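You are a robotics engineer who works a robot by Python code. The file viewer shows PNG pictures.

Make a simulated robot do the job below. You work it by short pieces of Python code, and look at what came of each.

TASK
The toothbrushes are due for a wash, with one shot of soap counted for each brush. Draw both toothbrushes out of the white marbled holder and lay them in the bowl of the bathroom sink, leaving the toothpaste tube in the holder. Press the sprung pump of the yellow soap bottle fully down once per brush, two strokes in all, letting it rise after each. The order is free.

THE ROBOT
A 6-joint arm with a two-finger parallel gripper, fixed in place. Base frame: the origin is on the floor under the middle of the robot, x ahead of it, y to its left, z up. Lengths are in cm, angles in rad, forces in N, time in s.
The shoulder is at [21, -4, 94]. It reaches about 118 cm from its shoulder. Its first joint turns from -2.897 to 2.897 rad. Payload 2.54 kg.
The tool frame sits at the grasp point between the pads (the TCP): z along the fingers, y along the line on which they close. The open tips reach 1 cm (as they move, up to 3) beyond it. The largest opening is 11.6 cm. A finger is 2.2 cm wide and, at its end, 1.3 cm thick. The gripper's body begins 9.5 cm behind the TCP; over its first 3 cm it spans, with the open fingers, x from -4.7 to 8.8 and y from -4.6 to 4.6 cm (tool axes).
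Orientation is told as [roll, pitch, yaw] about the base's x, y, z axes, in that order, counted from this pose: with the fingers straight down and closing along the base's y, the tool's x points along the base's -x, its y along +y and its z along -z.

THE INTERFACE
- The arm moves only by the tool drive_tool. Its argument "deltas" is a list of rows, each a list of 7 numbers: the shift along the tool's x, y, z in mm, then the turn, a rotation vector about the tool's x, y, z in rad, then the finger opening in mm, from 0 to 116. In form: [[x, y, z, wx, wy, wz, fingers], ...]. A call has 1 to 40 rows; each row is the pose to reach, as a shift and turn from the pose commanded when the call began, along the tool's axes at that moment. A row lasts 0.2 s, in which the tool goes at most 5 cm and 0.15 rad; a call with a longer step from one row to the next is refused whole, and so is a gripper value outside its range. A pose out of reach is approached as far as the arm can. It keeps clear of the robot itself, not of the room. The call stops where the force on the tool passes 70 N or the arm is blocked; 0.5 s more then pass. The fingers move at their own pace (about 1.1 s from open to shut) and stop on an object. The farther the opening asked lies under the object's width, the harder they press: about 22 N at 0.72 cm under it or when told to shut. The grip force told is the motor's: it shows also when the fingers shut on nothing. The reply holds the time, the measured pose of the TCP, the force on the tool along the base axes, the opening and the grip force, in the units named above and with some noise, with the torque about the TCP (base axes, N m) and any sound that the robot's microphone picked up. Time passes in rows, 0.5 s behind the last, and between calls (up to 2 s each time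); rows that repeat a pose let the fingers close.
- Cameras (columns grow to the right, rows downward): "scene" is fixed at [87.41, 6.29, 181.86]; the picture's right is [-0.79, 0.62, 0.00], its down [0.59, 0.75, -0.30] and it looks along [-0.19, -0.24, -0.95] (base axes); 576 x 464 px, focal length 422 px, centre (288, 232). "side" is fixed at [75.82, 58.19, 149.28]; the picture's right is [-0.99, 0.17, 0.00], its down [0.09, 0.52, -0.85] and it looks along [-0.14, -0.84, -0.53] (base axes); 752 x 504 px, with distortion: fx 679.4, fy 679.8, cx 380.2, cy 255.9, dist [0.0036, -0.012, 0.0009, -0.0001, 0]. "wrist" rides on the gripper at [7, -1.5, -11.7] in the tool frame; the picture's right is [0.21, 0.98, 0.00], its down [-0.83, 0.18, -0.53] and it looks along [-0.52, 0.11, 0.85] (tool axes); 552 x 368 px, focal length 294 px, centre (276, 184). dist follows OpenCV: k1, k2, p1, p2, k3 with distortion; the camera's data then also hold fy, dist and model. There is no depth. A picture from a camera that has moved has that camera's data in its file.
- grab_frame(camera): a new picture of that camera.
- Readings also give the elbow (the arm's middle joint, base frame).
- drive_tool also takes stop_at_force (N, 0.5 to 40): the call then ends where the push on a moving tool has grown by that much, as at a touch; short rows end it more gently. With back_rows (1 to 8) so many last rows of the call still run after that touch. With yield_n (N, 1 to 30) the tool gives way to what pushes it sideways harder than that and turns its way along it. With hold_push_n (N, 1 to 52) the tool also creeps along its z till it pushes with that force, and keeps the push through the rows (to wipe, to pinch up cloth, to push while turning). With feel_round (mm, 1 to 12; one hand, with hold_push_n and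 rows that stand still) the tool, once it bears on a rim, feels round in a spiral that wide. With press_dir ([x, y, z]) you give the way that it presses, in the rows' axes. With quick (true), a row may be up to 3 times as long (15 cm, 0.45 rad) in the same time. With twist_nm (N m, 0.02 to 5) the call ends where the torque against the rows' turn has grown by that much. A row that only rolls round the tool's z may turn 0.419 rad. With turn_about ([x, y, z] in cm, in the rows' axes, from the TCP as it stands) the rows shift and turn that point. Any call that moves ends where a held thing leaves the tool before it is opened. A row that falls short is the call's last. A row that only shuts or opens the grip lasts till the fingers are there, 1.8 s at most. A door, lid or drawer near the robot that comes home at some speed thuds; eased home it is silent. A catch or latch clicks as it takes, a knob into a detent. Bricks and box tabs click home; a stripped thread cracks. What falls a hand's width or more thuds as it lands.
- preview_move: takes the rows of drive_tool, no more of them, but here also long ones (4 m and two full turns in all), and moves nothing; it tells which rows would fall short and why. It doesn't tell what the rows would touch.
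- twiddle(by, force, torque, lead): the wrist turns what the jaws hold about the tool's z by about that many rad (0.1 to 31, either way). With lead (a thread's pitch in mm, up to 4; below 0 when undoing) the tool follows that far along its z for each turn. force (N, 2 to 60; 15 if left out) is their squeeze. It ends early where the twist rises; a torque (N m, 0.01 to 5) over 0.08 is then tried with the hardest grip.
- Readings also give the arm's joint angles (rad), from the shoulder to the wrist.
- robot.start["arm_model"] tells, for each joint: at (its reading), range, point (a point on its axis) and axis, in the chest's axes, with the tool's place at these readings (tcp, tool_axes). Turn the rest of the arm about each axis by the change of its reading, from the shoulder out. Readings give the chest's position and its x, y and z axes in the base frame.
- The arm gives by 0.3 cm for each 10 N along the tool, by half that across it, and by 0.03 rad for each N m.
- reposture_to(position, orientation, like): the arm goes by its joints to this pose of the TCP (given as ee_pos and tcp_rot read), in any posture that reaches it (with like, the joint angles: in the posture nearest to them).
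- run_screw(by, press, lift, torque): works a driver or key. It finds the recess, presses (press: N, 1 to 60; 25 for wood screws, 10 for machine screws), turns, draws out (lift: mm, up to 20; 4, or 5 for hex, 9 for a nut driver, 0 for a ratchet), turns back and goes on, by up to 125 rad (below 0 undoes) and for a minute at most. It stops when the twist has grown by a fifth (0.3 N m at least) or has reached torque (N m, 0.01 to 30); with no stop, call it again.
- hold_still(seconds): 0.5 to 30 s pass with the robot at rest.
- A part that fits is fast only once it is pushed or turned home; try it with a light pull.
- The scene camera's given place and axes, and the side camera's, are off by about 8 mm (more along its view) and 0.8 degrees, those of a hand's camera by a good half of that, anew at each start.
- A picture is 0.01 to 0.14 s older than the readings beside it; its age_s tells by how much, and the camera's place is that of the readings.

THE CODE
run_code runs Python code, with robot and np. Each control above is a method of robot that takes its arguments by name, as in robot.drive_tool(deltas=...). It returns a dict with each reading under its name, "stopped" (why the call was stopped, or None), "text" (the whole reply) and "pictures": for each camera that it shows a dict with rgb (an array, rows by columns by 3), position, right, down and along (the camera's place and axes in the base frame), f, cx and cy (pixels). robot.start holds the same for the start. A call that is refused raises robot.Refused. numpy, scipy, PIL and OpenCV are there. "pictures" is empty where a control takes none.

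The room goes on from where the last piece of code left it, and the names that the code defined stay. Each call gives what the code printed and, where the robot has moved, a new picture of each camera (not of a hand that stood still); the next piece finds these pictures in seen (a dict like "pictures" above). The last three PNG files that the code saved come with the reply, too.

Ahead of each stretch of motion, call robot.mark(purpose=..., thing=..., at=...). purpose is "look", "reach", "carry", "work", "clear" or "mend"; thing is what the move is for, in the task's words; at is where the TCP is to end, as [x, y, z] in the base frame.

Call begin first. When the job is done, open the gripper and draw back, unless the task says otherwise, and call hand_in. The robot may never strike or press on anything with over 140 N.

Request:
begin()

```text
The code runs in /workdir/runs/start0.
time: 0.0
ee_pos: [42.67, 12.83, 113.55]
tcp_rot: [0.003, -0.003, 0.002]
contact_force: [0.0, -0.3, 0.4]
torque: [0.02, -0.02, -0.01]
opening: 11.64
grip_force: 0.2
joint angles: [-0.663, -0.513, 0.0, 1.449, 0.0, 1.569, 0.663]
elbow: [4.03, -17.39, 132.65]
chest position: [21.06, -0.05, 94.53]
chest axes: [[1.0, 0.0, -0.0006], [0.0, 1.0, 0.0003], [0.0006, -0.0003, 1.0]]
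at 0 s; pictures: scene, wrist, side
```

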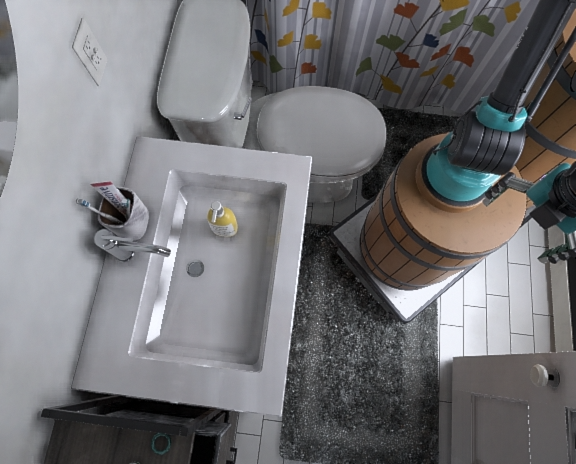

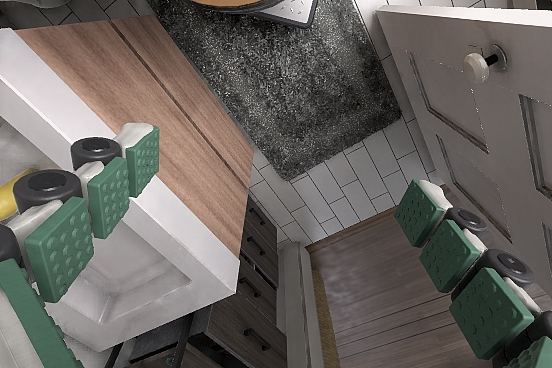

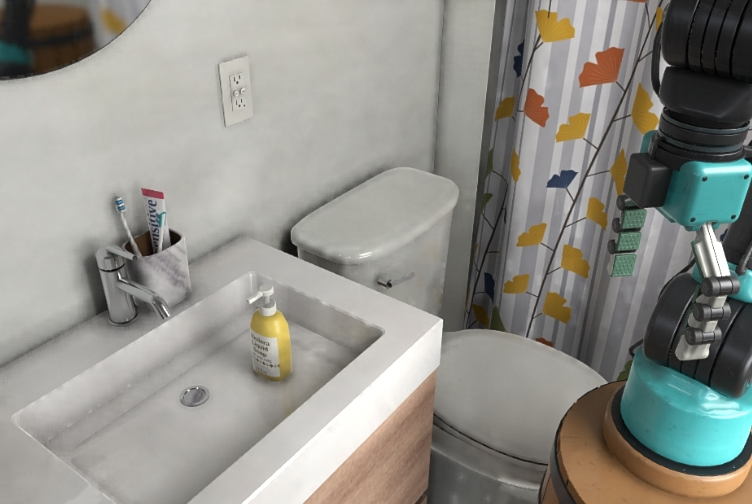

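```python
from PIL import Image
import cv2
S=robot.start
print({k:(v if k not in('pictures',) else None) for k,v in S.items()})
for k,p in S['pictures'].items():
    print(k,{a:b for a,b in p.items() if a!='rgb'})
def crop(p,box,s,name):
    im=Image.fromarray(np.asarray(p['rgb']).astype(np.uint8)).crop(box)
    im=im.resize((im.width*s,im.height*s),Image.BICUBIC); im.save(name)
crop(S['pictures']['scene'],(60,160,260,290),6,'a.png')
crop(S['pictures']['side'],(80,170,320,410),5,'b.png')
```

```text
{'stopped': None, 'text': 'time: 0.0\nee_pos: [42.67, 12.83, 113.55]\ntcp_rot: [0.003, -0.003, 0.002]\ncontact_force: [0.0, -0.3, 0.4]\ntorque: [0.02, -0.02, -0.01]\nopening: 11.64\ngrip_force: 0.2\njoint angles: [-0.663, -0.513, 0.0, 1.449, 0.0, 1.569, 0.663]\nelbow: [4.03, -17.39, 132.65]\nchest position: [21.06, -0.05, 94.53]\nchest axes: [[1.0, 0.0, -0.0006], [0.0, 1.0, 0.0003], [0.0006, -0.0003, 1.0]]', 'time': 0.0, 'ee_pos': [42.67, 12.83, 113.55], 'tcp_rot': [0.003, -0.003, 0.002], 'contact_force': [0.0, -0.3, 0.4], 'torque': [0.02, -0.02, -0.01], 'opening': 11.64, 'grip_force': 0.2, 'joint angles': [-0.663, -0.513, 0.0, 1.449, 0.0, 1.569, 0.663], 'elbow': [4.03, -17.39, 132.65], 'chest position': [21.06, -0.05, 94.53], 'chest axes': [[1.0, 0.0, -0.0006], [0.0, 1.0, 0.0003], [0.0006, -0.0003, 1.0]], 'pictures': None, 'arm_model': {'at': [-0.66235, -0.51295, 0.0, 1.44915, -0.00035, 1.5687, 0.66253], 'range': [[-2.86234, 2.86234], [-0.90757, 1.46608], [0.0, 0.0], [0.48869, 2.9147], [-2.86234, 2.86234], [-2.00713, 2.00713], [-3.00197, 3.00197]], 'point': [[-0.04, -3.97, -16.47], [-0.05, -3.97, -0.47], [-5.23, -7.99, 11.16], [-17.3, -17.39, 38.31], [13.59, 6.71, 43.11], [21.48, 12.86, 43.12], [21.49, 12.87, 36.62]], 'axis': [[0.0006, -0.0003, -1.0], [0.0, 0.0, 0.0], [0.0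, 0.0, 0.0], [0.0, 0.0, 0.0], [0.7885, 0.615, 0.0002], [-0.615, 0.7885, -0.0009], [0.0024, 0.0007, -1.0]], 'slides': [False, False, False, False, False, False, False], 'tcp': [21.54, 12.88, 18.62], 'tool_axes': [[-1.0, 0.0001, -0.0024], [0.0001, 1.0, 0.0007], [0.0024, 0.0007, -1.0]]}}
scene {'position': array([ 87.41,   6.29, 181.86]), 'right': array([-0.786 ,  0.6182,  0.    ]), 'down': array([ 0.5891,  0.7491, -0.3031]), 'along': array([-0.1873, -0.2382, -0.953 ]), 'f': 421.5, 'cx': 288.0, 'cy': 232.0, 'age_s': 0.11}
wrist {'position': array([ 35.54,  11.1 , 125.32]), 'right': array([-2.135e-01,  9.769e-01,  6.000e-04]), 'down': array([0.8252, 0.18  , 0.5355]), 'along': array([ 0.5231,  0.1148, -0.8445]), 'f': 293.6, 'cx': 276.0, 'cy': 184.0, 'age_s': 0.123}
side {'position': array([ 75.82,  58.19, 149.28]), 'right': array([-0.9858,  0.168 ,  0.    ]), 'down': array([ 0.0886,  0.52  , -0.8495]), 'along': array([-0.1427, -0.8375, -0.5275]), 'f': 679.4, 'cx': 380.2, 'cy': 255.9, 'fy': 679.8, 'dist': array([ 0.0036, -0.012 ,  0.0009, -0.0001,  0.    ]), 'model': 'radial', 'age_s': 0.109}
at 0 s; pictures: a.png, b.png
```

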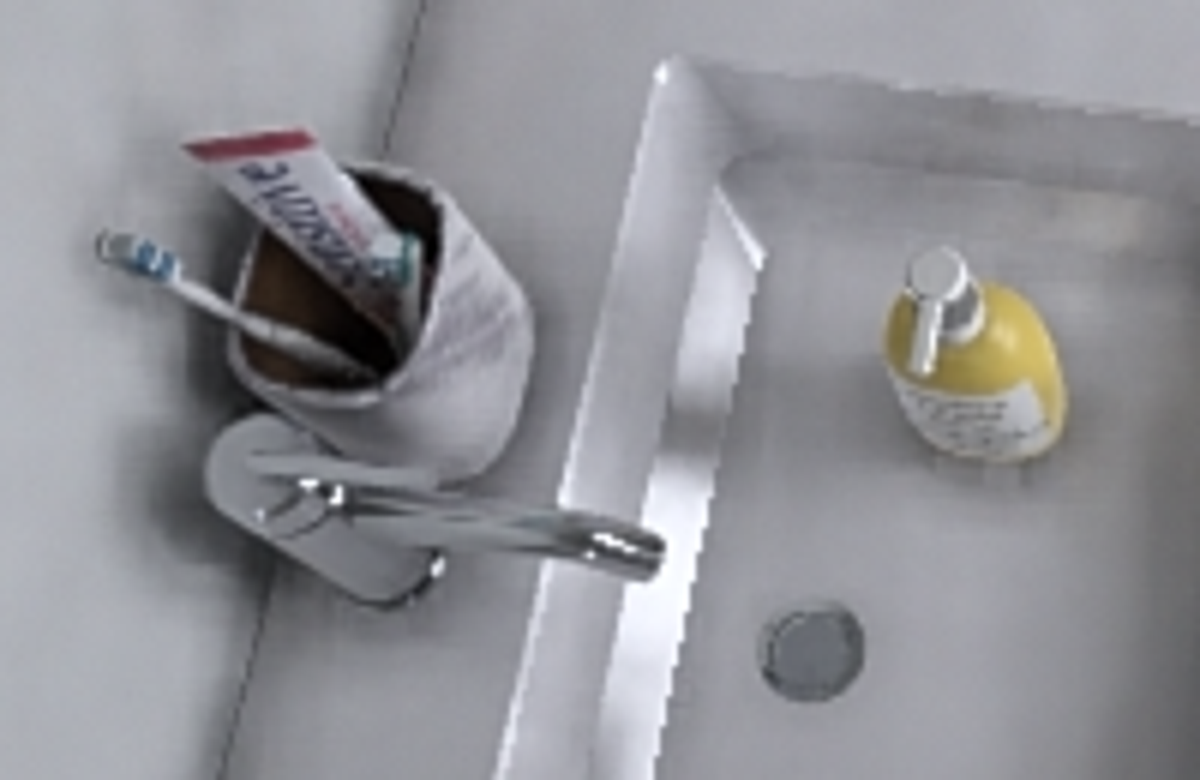

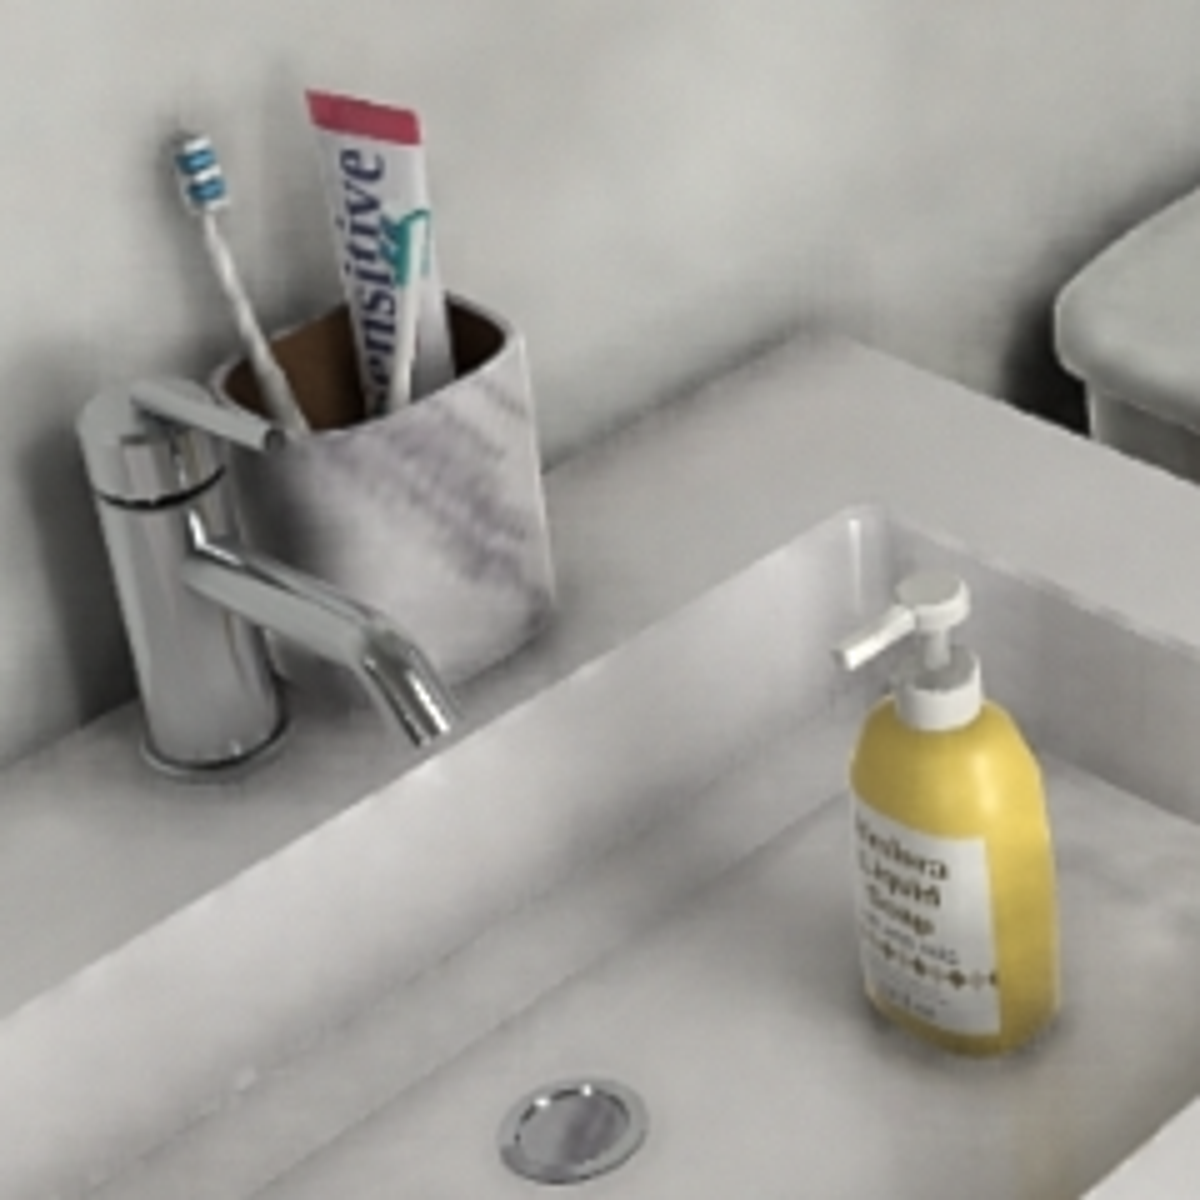

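```python
def avg(cam,n=8):
    ps=[robot.grab_frame(camera=cam) for _ in range(n)]
    ps=[p['pictures'][cam] for p in ps]
    q=dict(ps[-1]); q['rgb']=np.mean([np.asarray(p['rgb'],float) for p in ps],0)
    return q
sc=avg('scene'); sd=avg('side'); wr0=avg('wrist',4)
def ray(p,u,v):
    x=(u-p['cx'])/p['f']; y=(v-p['cy'])/p.get('fy',p['f'])
    if 'dist' in p:
        K=np.array([[p['f'],0,p['cx']],[0,p['fy'],p['cy']],[0,0,1]])
        x,y=cv2.undistortPoints(np.array([[[u,v]]],float),K,np.array(p['dist']))[0,0]
    d=np.array(p['along'])+x*np.array(p['right'])+y*np.array(p['down'])
    return np.array(p['position'],float),d/np.linalg.norm(d)
def tri(*obs):
    A=np.zeros((3,3));b=np.zeros(3);R=[]
    for p,u,v in obs:
        o,d=ray(p,u,v);M=np.eye(3)-np.outer(d,d);A+=M;b+=M@o;R.append((o,M))
    X=np.linalg.solve(A,b)
    return X.round(2),[round(float(np.linalg.norm(M@(X-o))),2) for o,M in R]
def proj(p,X):
    d=np.array(X,float)-p['position'];z=d@p['along']
    return np.array([p['cx']+p['f']*(d@p['right'])/z,p['cy']+p.get('fy',p['f'])*(d@p['down'])/z])
def onz(p,u,v,z):
    o,d=ray(p,u,v);return (o+d*(z-o[2])/d[2]).round(2)
A=lambda u,v:(sc,60+u/6-.5,160+v/6-.5)
B=lambda u,v:(sd,80+u/5-.5,170+v/5-.5)
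for n,a,b in [('pump',(937,270),(931,588)),('nozzle',(922,372),(843,657)),('drain',(812,652),(574,1130)),('blue tip',(103,244),(188,135)),('blue neck',(175,283),(207,215)),('tubeL',(183,147),(305,90)),('tubeR',(307,129),(418,112)),('green top',(405,236),(415,213)),('spout',(660,558),(440,732)),('lever',(437,478),(275,438)),('bowl corner',(672,58),(865,505))]:
    print(n,tri(A(*a),B(*b)))
for n,a,b in [('cnr front',(311,156),(442,319)),('cnr back',(137,137),(245,236)),('bowl fr',(287,183),(385,330)),('bowl bl',(128,355),(12,416))]:
    print(n,tri((sc,*a),(sd,*b)))
crop(sc,(70,170,170,270),10,'a.png')
crop(sd,(90,180,210,330),8,'b.png')
crop(sd,(0,0,752,504),2,'c.png')
```

```text
pump (array([ 78.53, -33.28,  87.81]), [0.28, 0.28])
nozzle (array([ 81.4 , -30.23,  87.58]), [0.22, 0.22])
drain (array([ 91.85, -28.95,  70.61]), [0.24, 0.24])
blue tip (array([101.82, -47.9 ,  98.56]), [0.13, 0.13])
blue neck (array([101.15, -46.3 ,  96.41]), [0.12, 0.12])
tubeL (array([ 97.81, -48.73,  99.51]), [0.1, 0.1])
tubeR (array([ 94.  , -46.7 ,  99.37]), [0.1, 0.1])
green top (array([ 93.63, -41.61,  98.31]), [0.24, 0.24])
spout (array([ 93.87, -30.96,  85.72]), [0.27, 0.27])
lever (array([ 97.89, -35.15,  94.29]), [0.16, 0.16])
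bowl corner (array([ 81.2 , -52.74,  78.8 ]), [0.37, 0.37])
cnr front (array([ 49.04, -32.86,  78.11]), [0.45, 0.45])
cnr back (array([ 82.96, -67.45,  78.03]), [0.07, 0.07])
bowl fr (array([ 59.49, -30.21,  79.13]), [0.48, 0.48])
bowl bl (array([115.07, -18.57,  80.04]), [0.01, 0.01])
at 0 s; pictures: a.png, b.png, c.png
```

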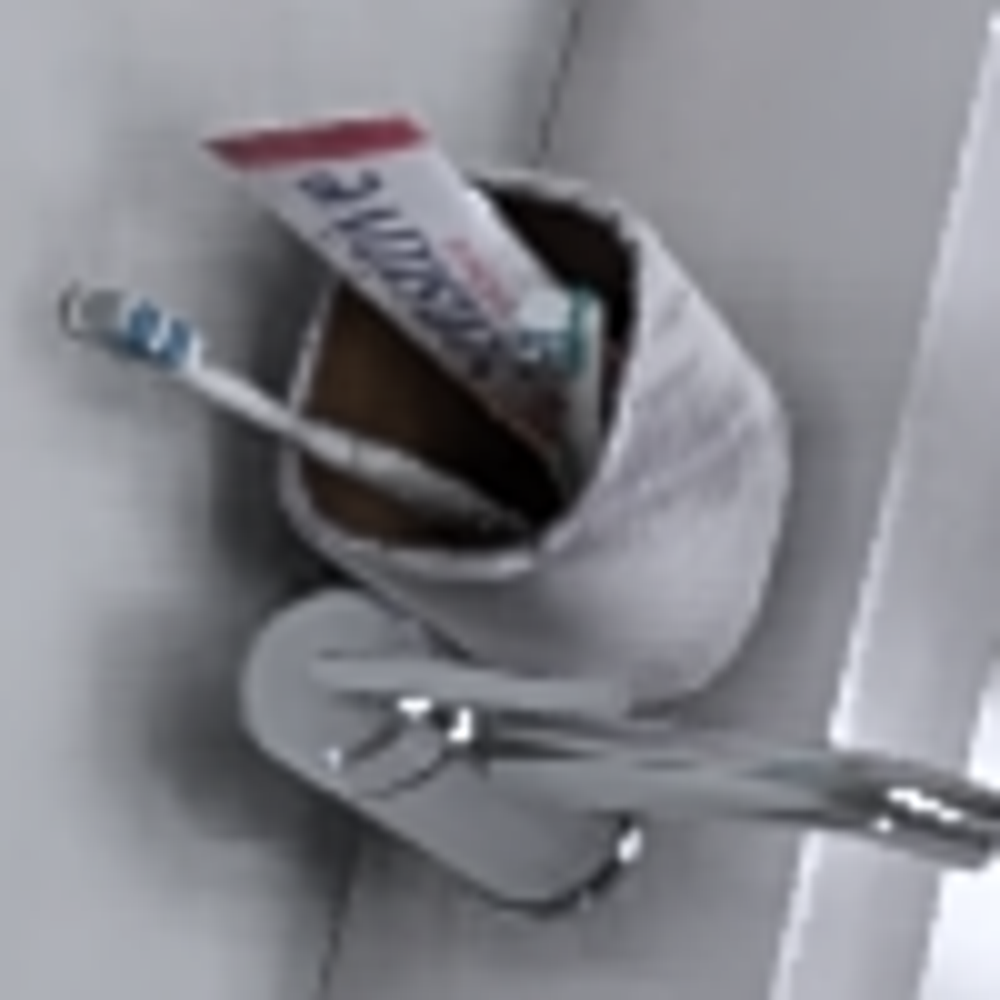

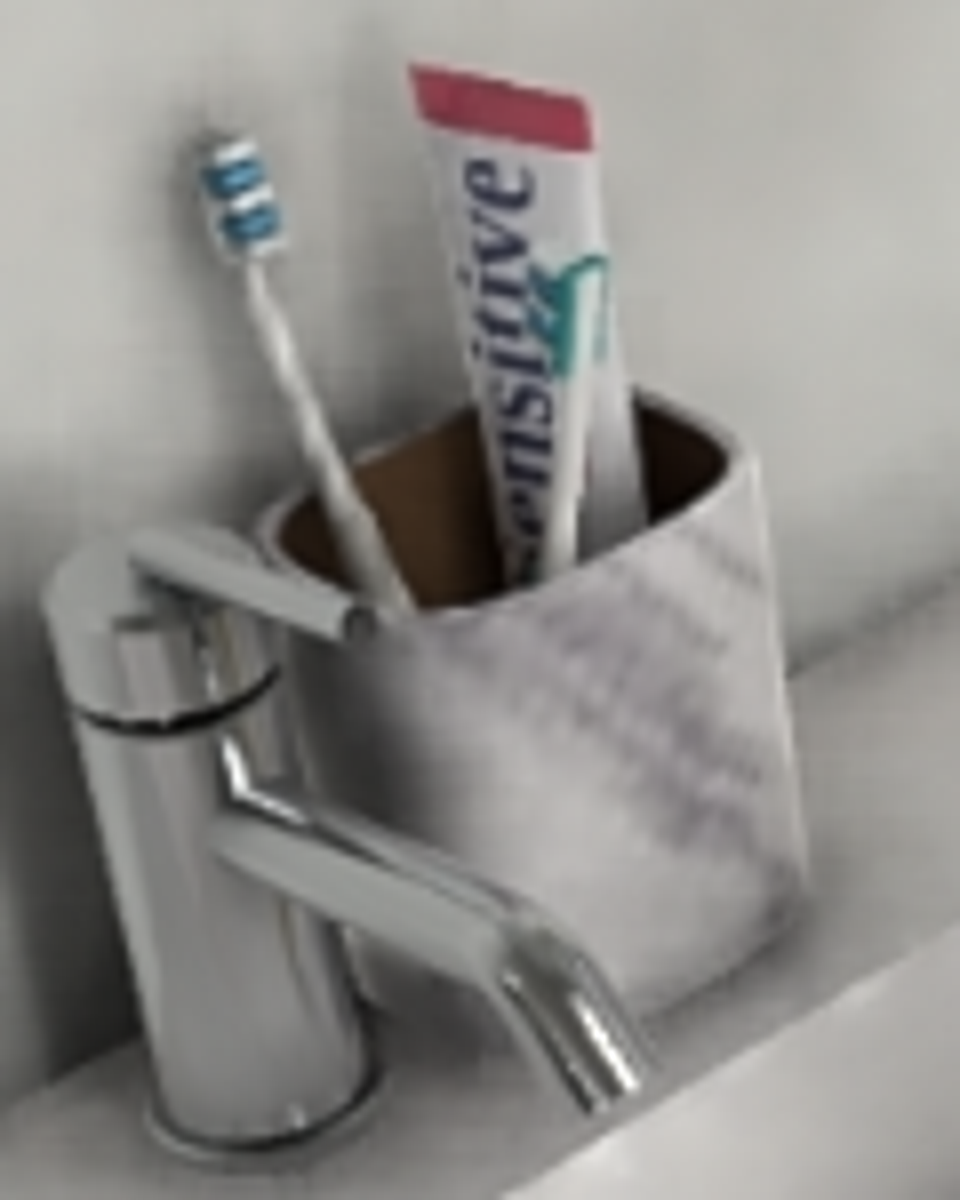

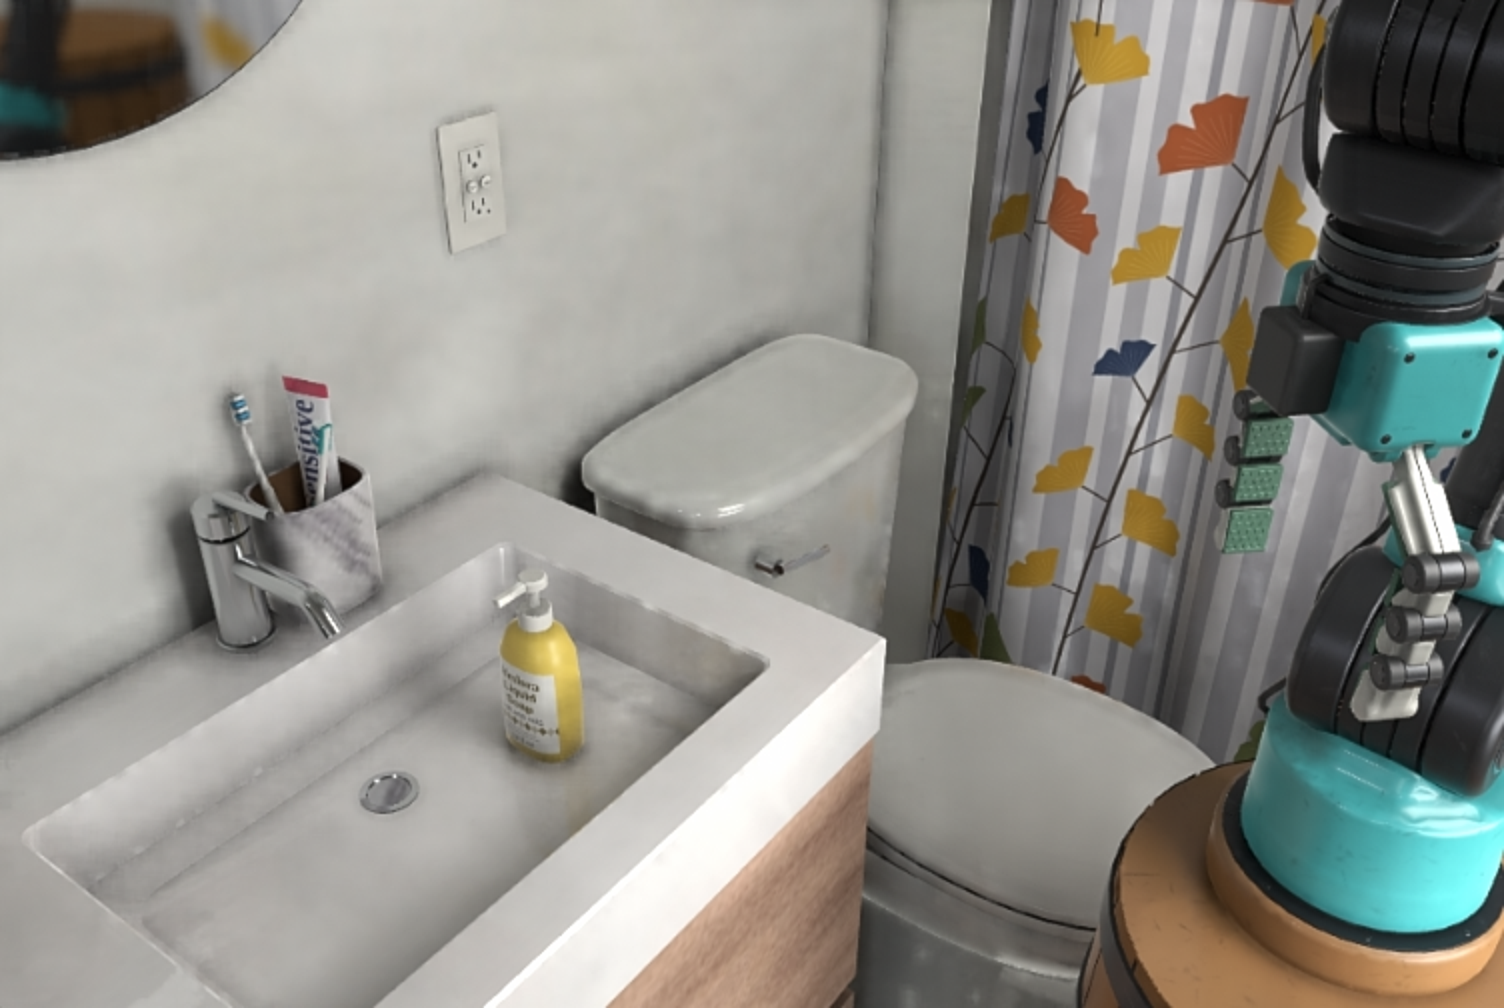

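```python
from scipy.spatial.transform import Rotation as Rot, Slerp
r=robot.grab_frame(camera='wrist'); print({k:v for k,v in r.items() if k!='pictures'})
for i in range(4):
    p=robot.grab_frame(camera='wrist')['pictures']['wrist']; print(p['position'],p['along'])
U=np.array([1,1,0])/2**.5; N=np.array([1,-1,0])/2**.5; Z=np.array([0,0,1.])
def unz(X): X=np.array(X,float); return np.array([X@U,X@N,X[2]]).round(2)
def W(u,n,z): return u*U+n*N+z*Z
A2=lambda u,v:(sc,70+u/10-.5,170+v/10-.5)
B2=lambda u,v:(sd,90+u/8-.5,180+v/8-.5)
for n,a,b in [('blue tip',(68,308),(205,135)),('blue neck',(190,372),(250,265)),('blue shoulder',(352,455),(352,520)),('green top',(588,295),(592,262)),('rim right',(635,225),(745,455)),('rim left',(290,500),(258,530)),('tap top',(335,680),(145,580))]:
    X,e=tri(A2(*a),B2(*b)); print(n,X,unz(X),e)
crop(sc,(195,190,250,245),16,'a.png')
crop(sd,(235,275,305,390),10,'b.png')
crop(wr0,(0,0,552,368),2,'c.png')
```

```text
{'stopped': None, 'text': 'taken', 'taken': ''}
[ 35.54  11.1  125.32] [ 0.5231  0.1148 -0.8445]
[ 35.54  11.1  125.32] [ 0.5231  0.1148 -0.8445]
[ 35.54  11.1  125.32] [ 0.5231  0.1148 -0.8445]
[ 35.54  11.1  125.32] [ 0.5231  0.1148 -0.8445]
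blue tip [101.99 -47.84  98.65] [ 38.29 105.95  98.65] [0.01, 0.01]
blue neck [101.19 -46.34  96.37] [ 38.78 104.32  96.37] [0.12, 0.12]
blue shoulder [100.22 -45.91  90.41] [ 38.4  103.33  90.41] [0.11, 0.11]
green top [ 93.44 -41.35  98.4 ] [36.83 95.31 98.4 ] [0.25, 0.25]
rim right [ 92.08 -46.5   90.88] [32.23 97.99 90.88] [0.16, 0.16]
rim left [102.01 -45.8   90.44] [ 39.75 104.52  90.44] [0.21, 0.21]
tap top [102.99 -40.27  92.64] [ 44.35 101.3   92.64] [0.17, 0.17]
at 0 s; pictures: a.png, b.png, c.png
```

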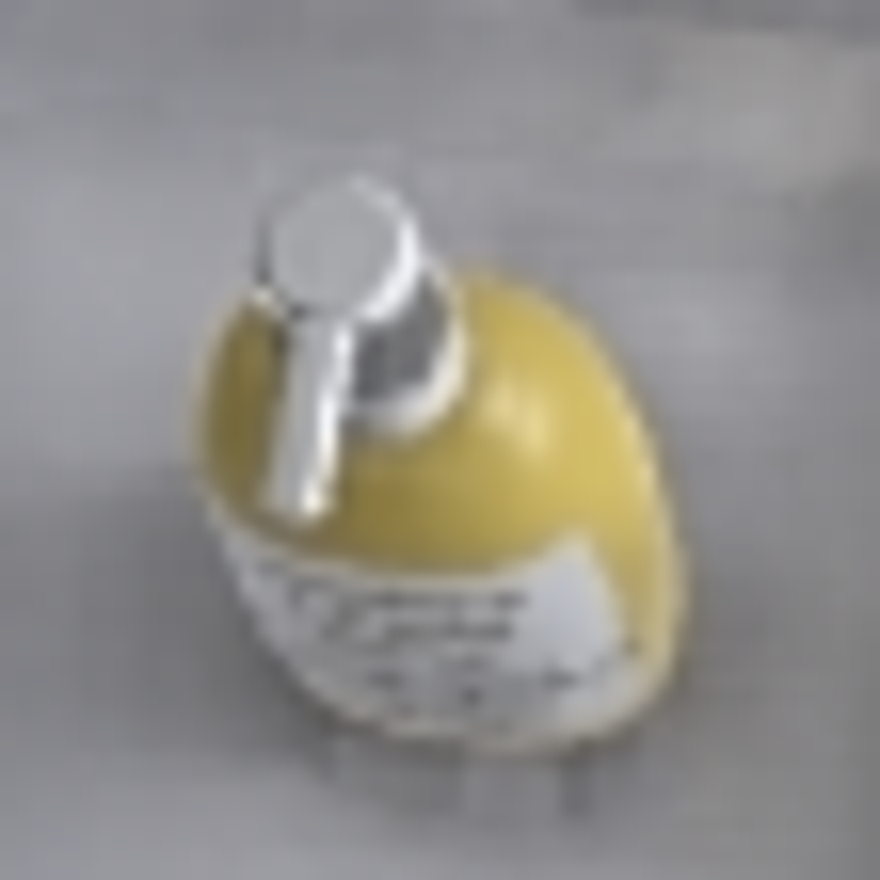

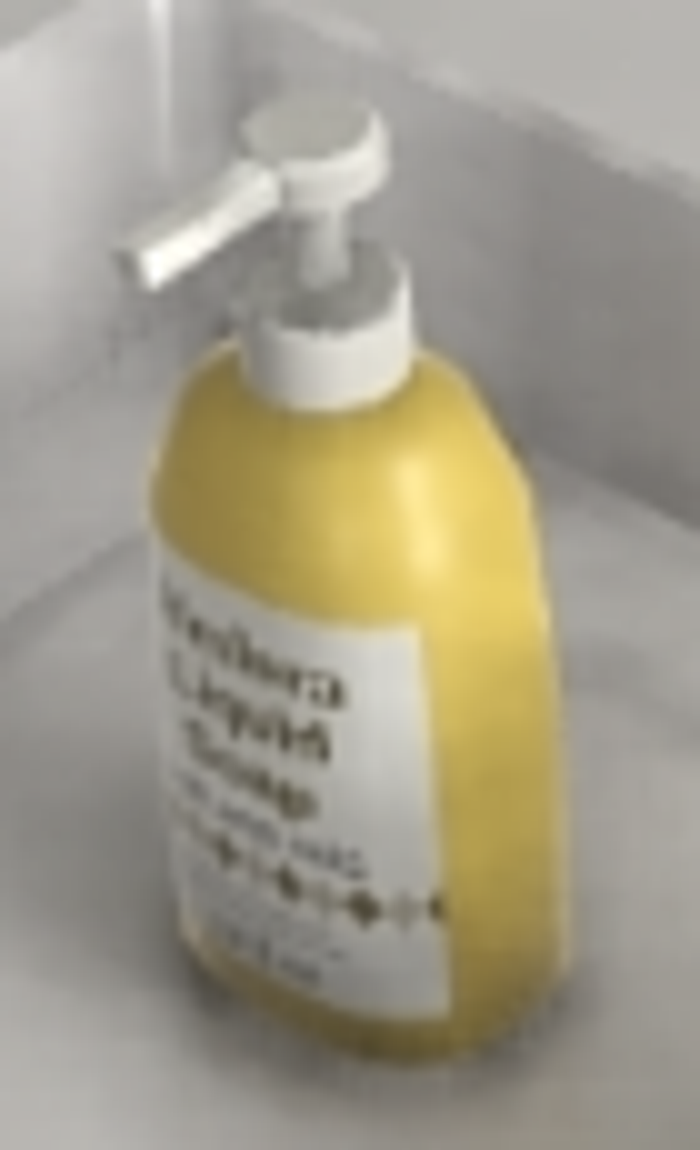

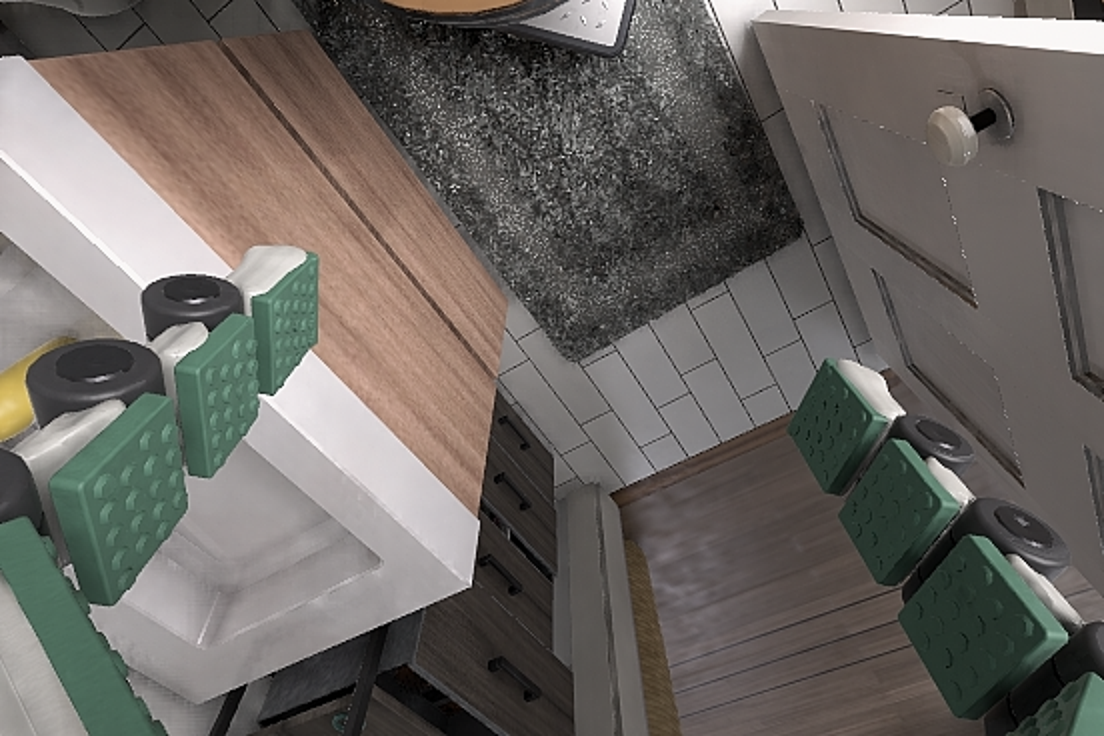

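```python
R0=np.diag([-1.,1,-1])
def Rrpy(rpy): return Rot.from_euler('xyz',rpy).as_matrix()@R0
def ori(yaw,lean,roll=0): return Rrpy([np.radians(roll),-np.radians(lean),np.radians(yaw)])
def pose(r): return np.array(r['ee_pos'],float),Rrpy(r['tcp_rot'])
P0,Rs=pose(S)
print('cam in tool',Rs.T@(wr0['position']-P0),Rs.T@wr0['right'],Rs.T@wr0['down'],Rs.T@wr0['along'])
camT=dict(position=Rs.T@(wr0['position']-P0),right=Rs.T@wr0['right'],down=Rs.T@wr0['down'],along=Rs.T@wr0['along'],f=wr0['f'],cx=276,cy=184)
def ony(u,v,y):
    o,d=ray(camT,u/2-.5,v/2-.5);return (o+d*(y-o[1])/d[1]).round(2)
for uv in [(318,254),(318,342),(272,298),(273,394),(252,317),(190,367),(172,398),(78,483)]: print(uv,ony(*uv,-5.8))
for uv in [(826,360),(788,430),(872,420),(830,492),(893,440),(940,505),(966,537),(1040,638)]: print(uv,ony(*uv,5.8))
X,e=tri((sc,195+335/16-.5,190+245/16-.5),(sd,235+310/10-.5,275+125/10-.5));print('pump',X,unz(X),e); pump=X
X,e=tri((sc,195+375/16-.5,190+328/16-.5),(sd,235+325/10-.5,275+283/10-.5));print('collar',X,unz(X),e)
def wcam(P,R):
    c=dict(camT); c['position']=P+R@camT['position']
    for k in('right','down','along'): c[k]=R@camT[k]
    return c
pts=dict(pump=pump,green=[93.5,-41.4,98.4],blue=[102,-47.9,98.6],tube=[96,-47.7,99.5],rim=[95,-44,90.5])
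for P,yaw in [((72,-24,108),-30),((74,-28,106),-35),((78.5,-33.3,96),-45),((78.5,-33.3,96),-30)]:
    c=wcam(np.array(P),ori(yaw,0)); print(P,yaw,{k:proj(c,v).round() for k,v in pts.items()})
print([proj(camT,[0,0,z]).round() for z in(3,1,0,-3,-6)])
def row(P,R,Pc,Rc,g): return list((Rc.T@(np.array(P)-Pc))*10)+list(Rot.from_matrix(Rc.T@R).as_rotvec())+[g]
print(robot.preview_move(deltas=[row((74,-28,106),ori(-35,0),P0,Rs,0),row((78.5,-33.3,88),ori(-45,0),P0,Rs,0),row(W(37,94,97),ori(-45,60),P0,Rs,0),row(W(38.5,102,96),ori(-45,60),P0,Rs,0),row(W(38.5,100,112),ori(-45,60),P0,Rs,0),row(W(56,78,75),ori(30,-20),P0,Rs,0)])['text'])
```

```text
cam in tool [  7.09810369  -1.68035484 -11.79644148] [0.21154302 0.97732435 0.00169734] [-0.82716113  0.1799475  -0.53248347] [-0.5207927   0.11121486  0.84640364]
(318, 254) [ 1.3  -5.8   0.62]
(318, 342) [-1.01 -5.8   0.64]
(272, 298) [ 1.41 -5.8  -1.89]
(273, 394) [-0.7  -5.8  -2.03]
(252, 317) [ 1.45 -5.8  -2.73]
(190, 367) [ 1.68 -5.8  -4.73]
(172, 398) [ 1.5  -5.8  -5.23]
(78, 483) [ 1.65 -5.8  -7.06]
(826, 360) [ 1.65  5.8  -0.43]
(788, 430) [-0.4   5.8  -0.43]
(872, 420) [ 1.67  5.8  -2.69]
(830, 492) [-0.19  5.8  -2.77]
(893, 440) [ 1.76  5.8  -3.42]
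(940, 505) [ 1.72  5.8  -5.  ]
(966, 537) [ 1.74  5.8  -5.68]
(1040, 638) [ 1.7  5.8 -7.3]
pump [ 78.59 -33.24  87.85] [32.07 79.08 87.85] [0.24, 0.24]
collar [ 78.61 -32.96  84.95] [32.28 78.89 84.95] [0.24, 0.24]
(72, -24, 108) -30 {'pump': array([222., 158.]), 'green': array([195., 320.]), 'blue': array([180., 365.]), 'tube': array([157., 349.]), 'rim': array([196., 280.])}
(74, -28, 106) -35 {'pump': array([250., 144.]), 'green': array([234., 323.]), 'blue': array([219., 372.]), 'tube': array([195., 356.]), 'rim': array([230., 280.])}
(78.5, -33.3, 96) -45 {'pump': array([280., 122.]), 'green': array([297., 403.]), 'blue': array([283., 459.]), 'tube': array([244., 451.]), 'rim': array([277., 322.])}
(78.5, -33.3, 96) -30 {'pump': array([280., 122.]), 'green': array([234., 401.]), 'blue': array([202., 455.]), 'tube': array([167., 444.]), 'rim': array([225., 318.])}
[array([279., 153.]), array([279., 171.]), array([279., 182.]), array([280., 223.]), array([281., 287.])]
every row is in reach
at 0 s; pictures: scene, wrist, side
```

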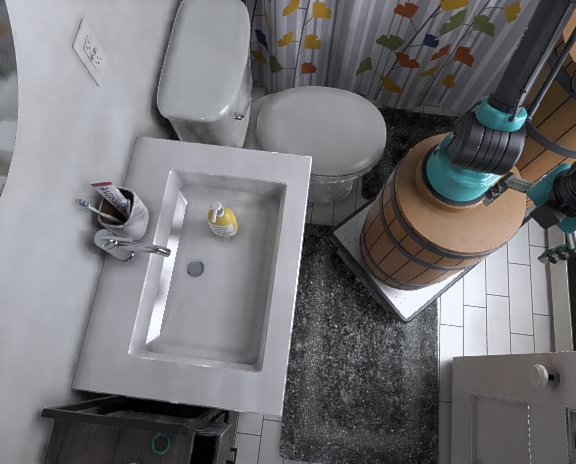

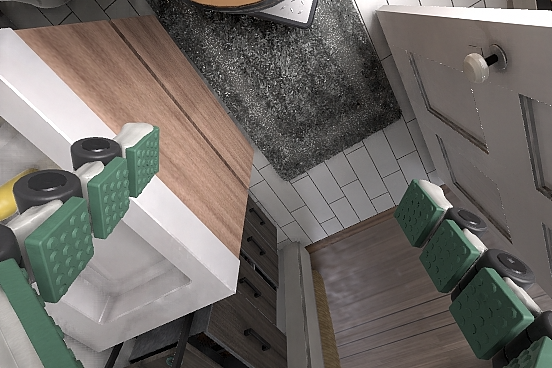

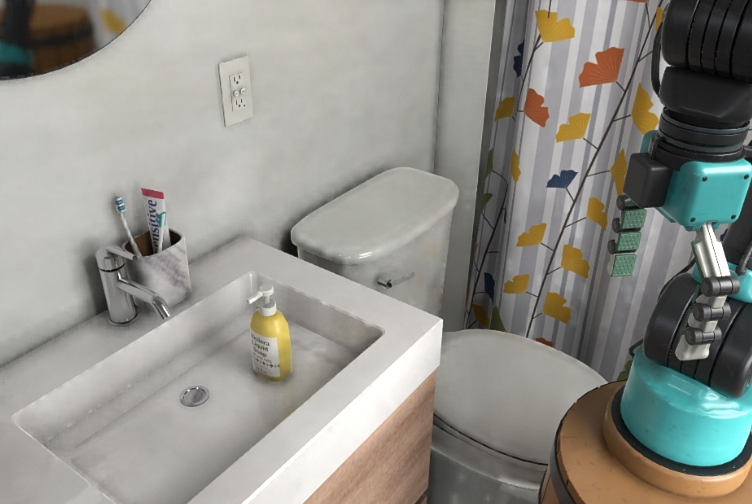

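```python
from scipy.interpolate import CubicSpline, PchipInterpolator
st=dict(P=P0.copy(),R=Rs.copy(),g=116.,r=S)
def mkrows(wps,v=22.,w=0.55,minrows=3,hold=0):
    # wps: list of (P,R,g); smooth path, eased at both ends
    Pc,Rc=st['P'],st['R']
    K=np.array([[0,0,0,0,0,0,st['g']]]+[row(P,R,Pc,Rc,g) for P,R,g in wps],float)
    d=np.diff(K,axis=0)
    seg=np.maximum(np.maximum(np.linalg.norm(d[:,:3],axis=1)/10/v,np.linalg.norm(d[:,3:6],axis=1)/w),0.05)
    s=np.r_[0,np.cumsum(seg)]; f=PchipInterpolator(s,K,axis=0)
    n=max(minrows,int(np.ceil(s[-1]/0.2))+2)
    while True:
        k=np.arange(n)+.5; ramp=min(3.,n/2)
        vel=np.minimum(1,np.minimum(k,n-k)/ramp); t=np.cumsum(vel)/vel.sum()*s[-1]
        rows=f(np.minimum(t,s[-1])); dd=np.diff(np.vstack([K[0],rows]),axis=0)
        if np.linalg.norm(dd[:,:3],axis=1).max()<49 and np.linalg.norm(dd[:,3:6],axis=1).max()<0.145: break
        n+=1
    rows[:,6]=np.clip(rows[:,6],0,116)
    return rows.tolist()+[rows[-1].tolist()]*hold
def go(wps,v=22.,w=0.55,minrows=3,hold=0,**kw):
    rows=mkrows(wps,v,w,minrows,hold)
    r=robot.drive_tool(deltas=rows,**kw)
    Pm,Rm=pose(r); st['r']=r; st['g']=wps[-1][2]
    if r['stopped']: st['P'],st['R']=Pm,Rm
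    else: st['P'],st['R']=np.array(wps[-1][0],float),wps[-1][1]
    print(len(rows),'rows;',r['text'].split('chest position')[0]); print('stopped',r['stopped'],'unz',unz(Pm),'err',(Pm-np.array(wps[-1][0])).round(2),Rot.from_matrix(Rm@wps[-1][1].T).as_rotvec().round(3))
    return r
robot.mark(purpose='reach',thing='pump of the yellow soap bottle',at=[78.6,-33.2,94])
r1=go([((72.5,-25.5,106),ori(-40,0),90)])
w1=avg('wrist',6); sd1=avg('side',4); sc1=avg('scene',4)
crop(w1,(0,0,552,368),2,'a.png')
```

```text
14 rows; time: 3.8
ee_pos: [72.37, -25.66, 105.89]
tcp_rot: [-0.002, -0.002, -0.698]
contact_force: [0.5, 0.1, -0.9]
torque: [0.02, 0.02, 0.0]
opening: 9.18
grip_force: 0.0
joint angles: [0.396, 0.152, 0.0, 1.773, -0.003, 1.567, 0.302]
elbow: [27.36, -6.68, 137.92]
joints allow a turn about the tool's z of: [2.618, -3.316]

stopped None unz [ 33.03  69.32 105.89] err [-0.13 -0.16 -0.11] [-0.003 -0.     0.   ]
at 4 s; pictures: scene, wrist, side, a.png
```

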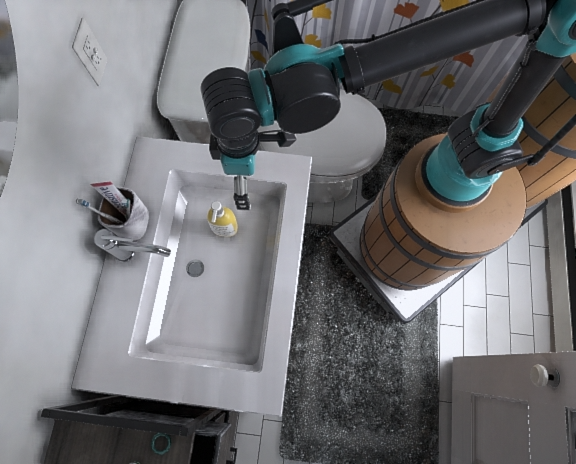

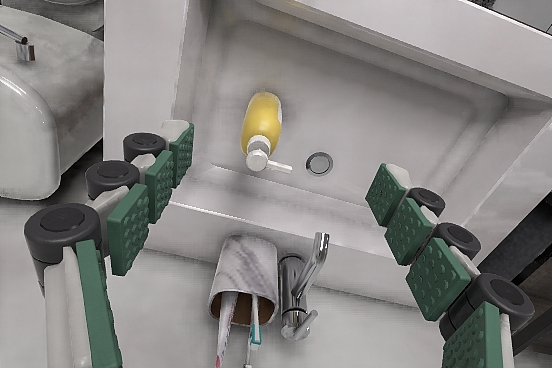

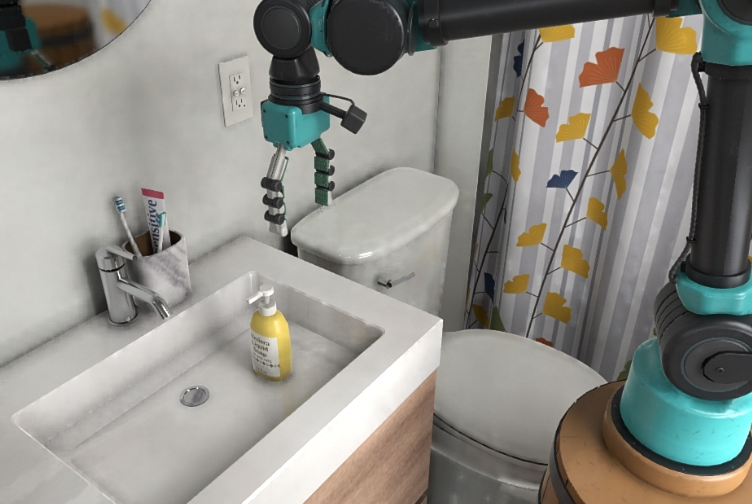

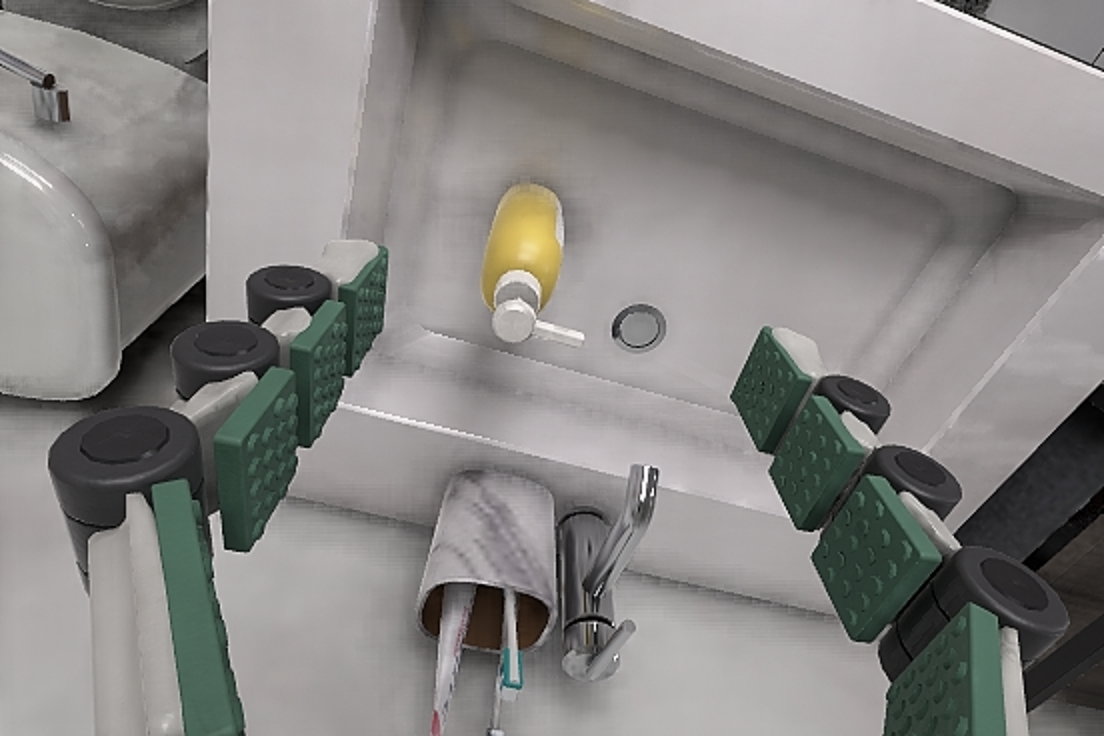

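```python
for k,v in dict(pump=pump,nozzle=[81.4,-30.23,87.58],drain=[91.85,-28.95,70.61],green=[93.5,-41.4,98.4],lever=[97.89,-35.15,94.29],spout=[93.87,-30.96,85.72]).items(): print(k,proj(w1,v).round(1))
crop(w1,(200,80,350,200),8,'a.png')
crop(w1,(195,220,345,368),7,'b.png')
crop(sd1,(240,90,380,250),7,'c.png')
```

```text
pump [243.5 163.9]
nozzle [277.8 171. ]
drain [310.  165.9]
green [240.5 336. ]
lever [302.5 309.7]
spout [312.9 233.1]
at 4 s; pictures: a.png, b.png, c.png
```

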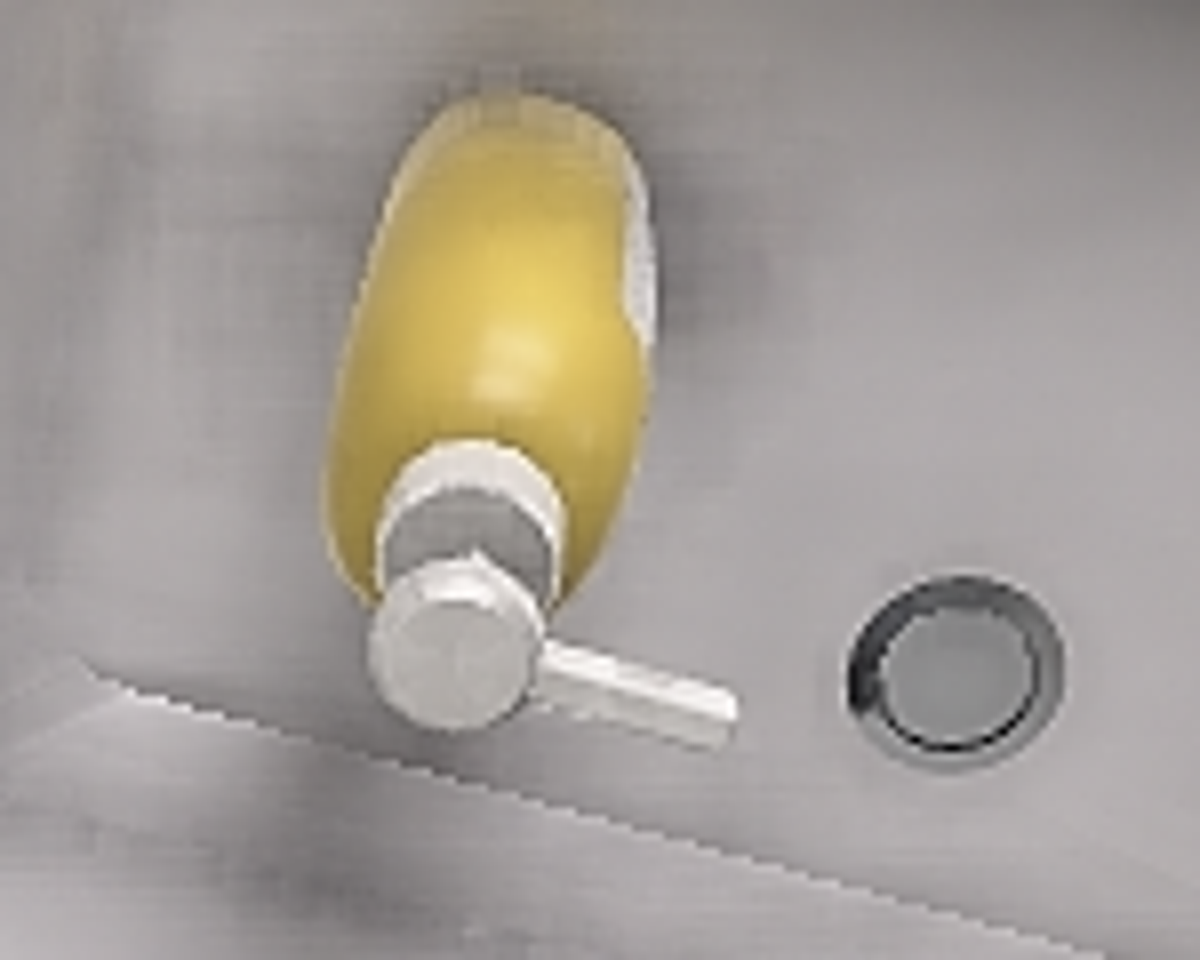

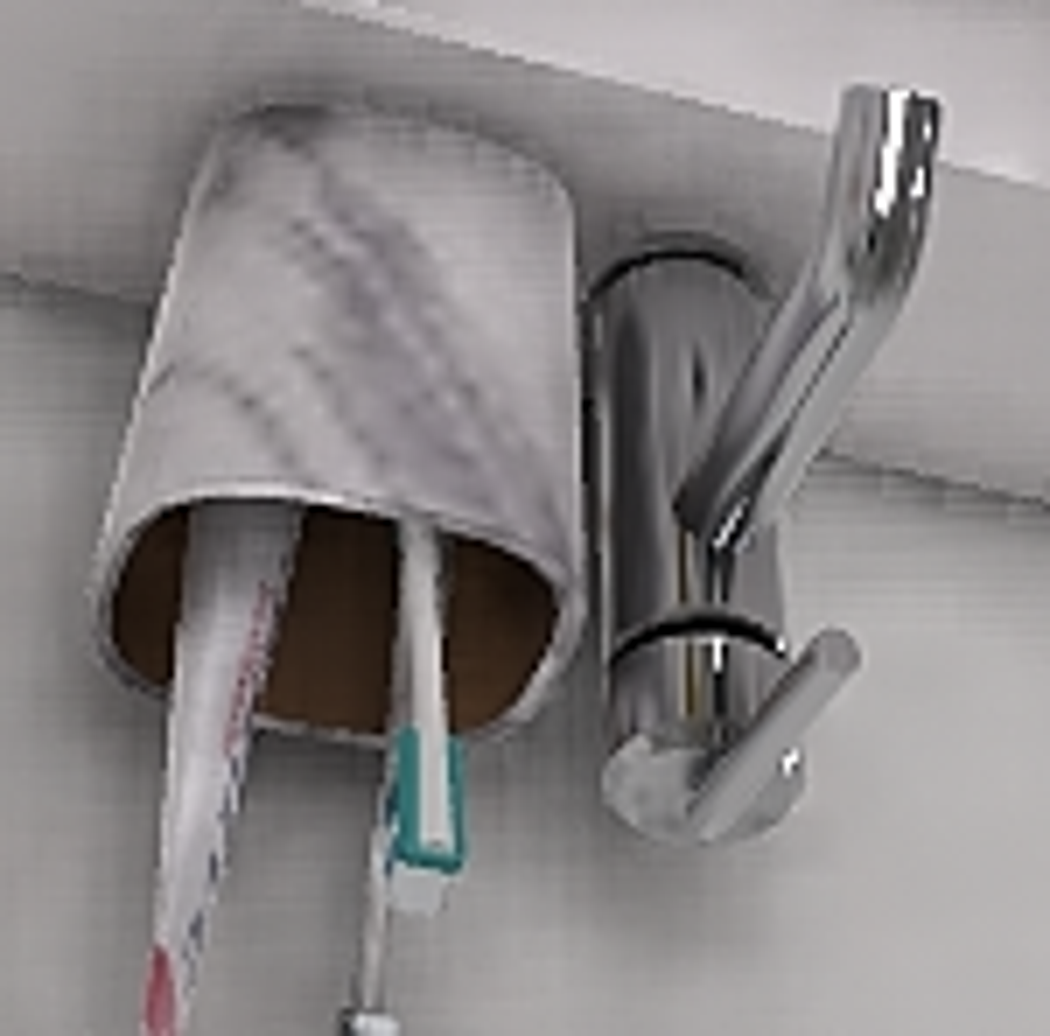

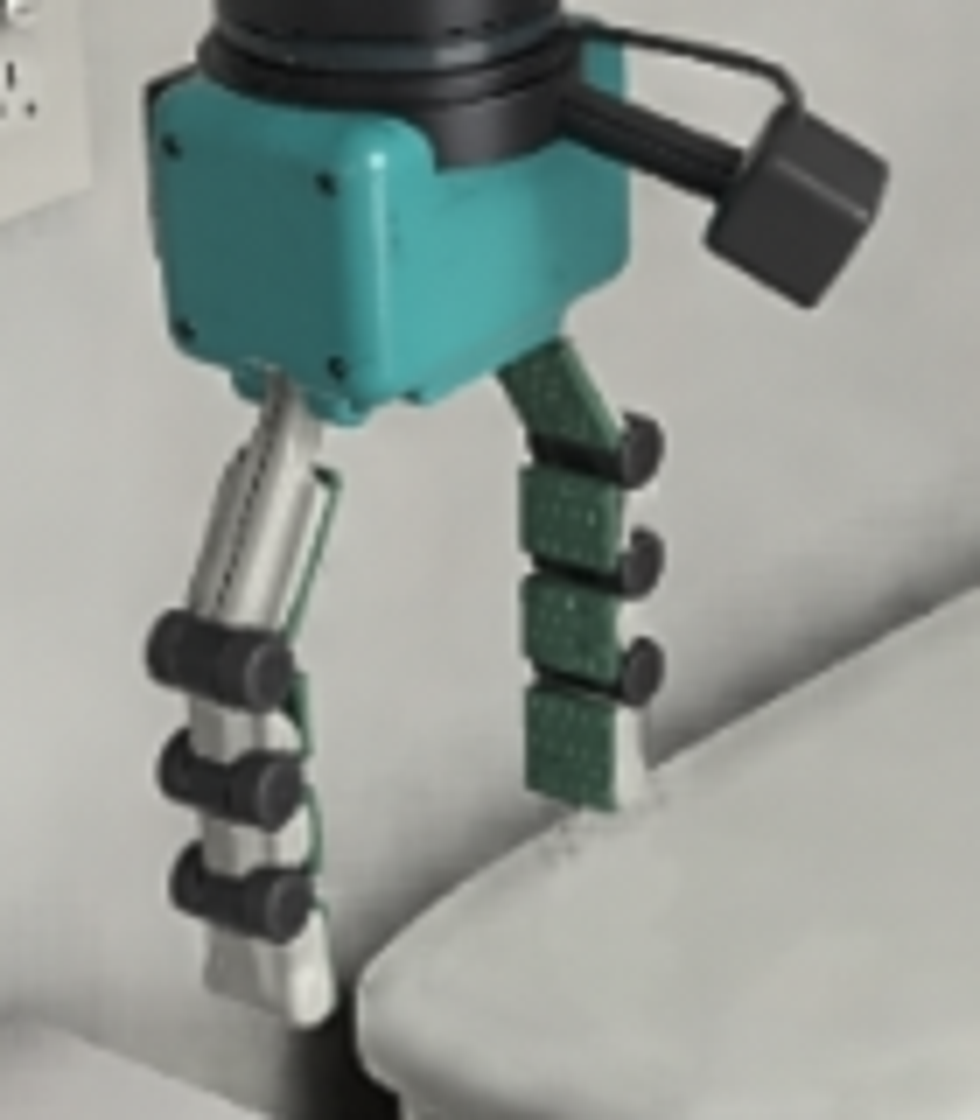

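```python
crop(w1,(150,105,210,200),10,'a.png')
crop(w1,(355,150,425,240),10,'b.png')
crop(sc1,(195,115,315,225),9,'c.png')
```

```text
at 4 s; pictures: a.png, b.png, c.png
```

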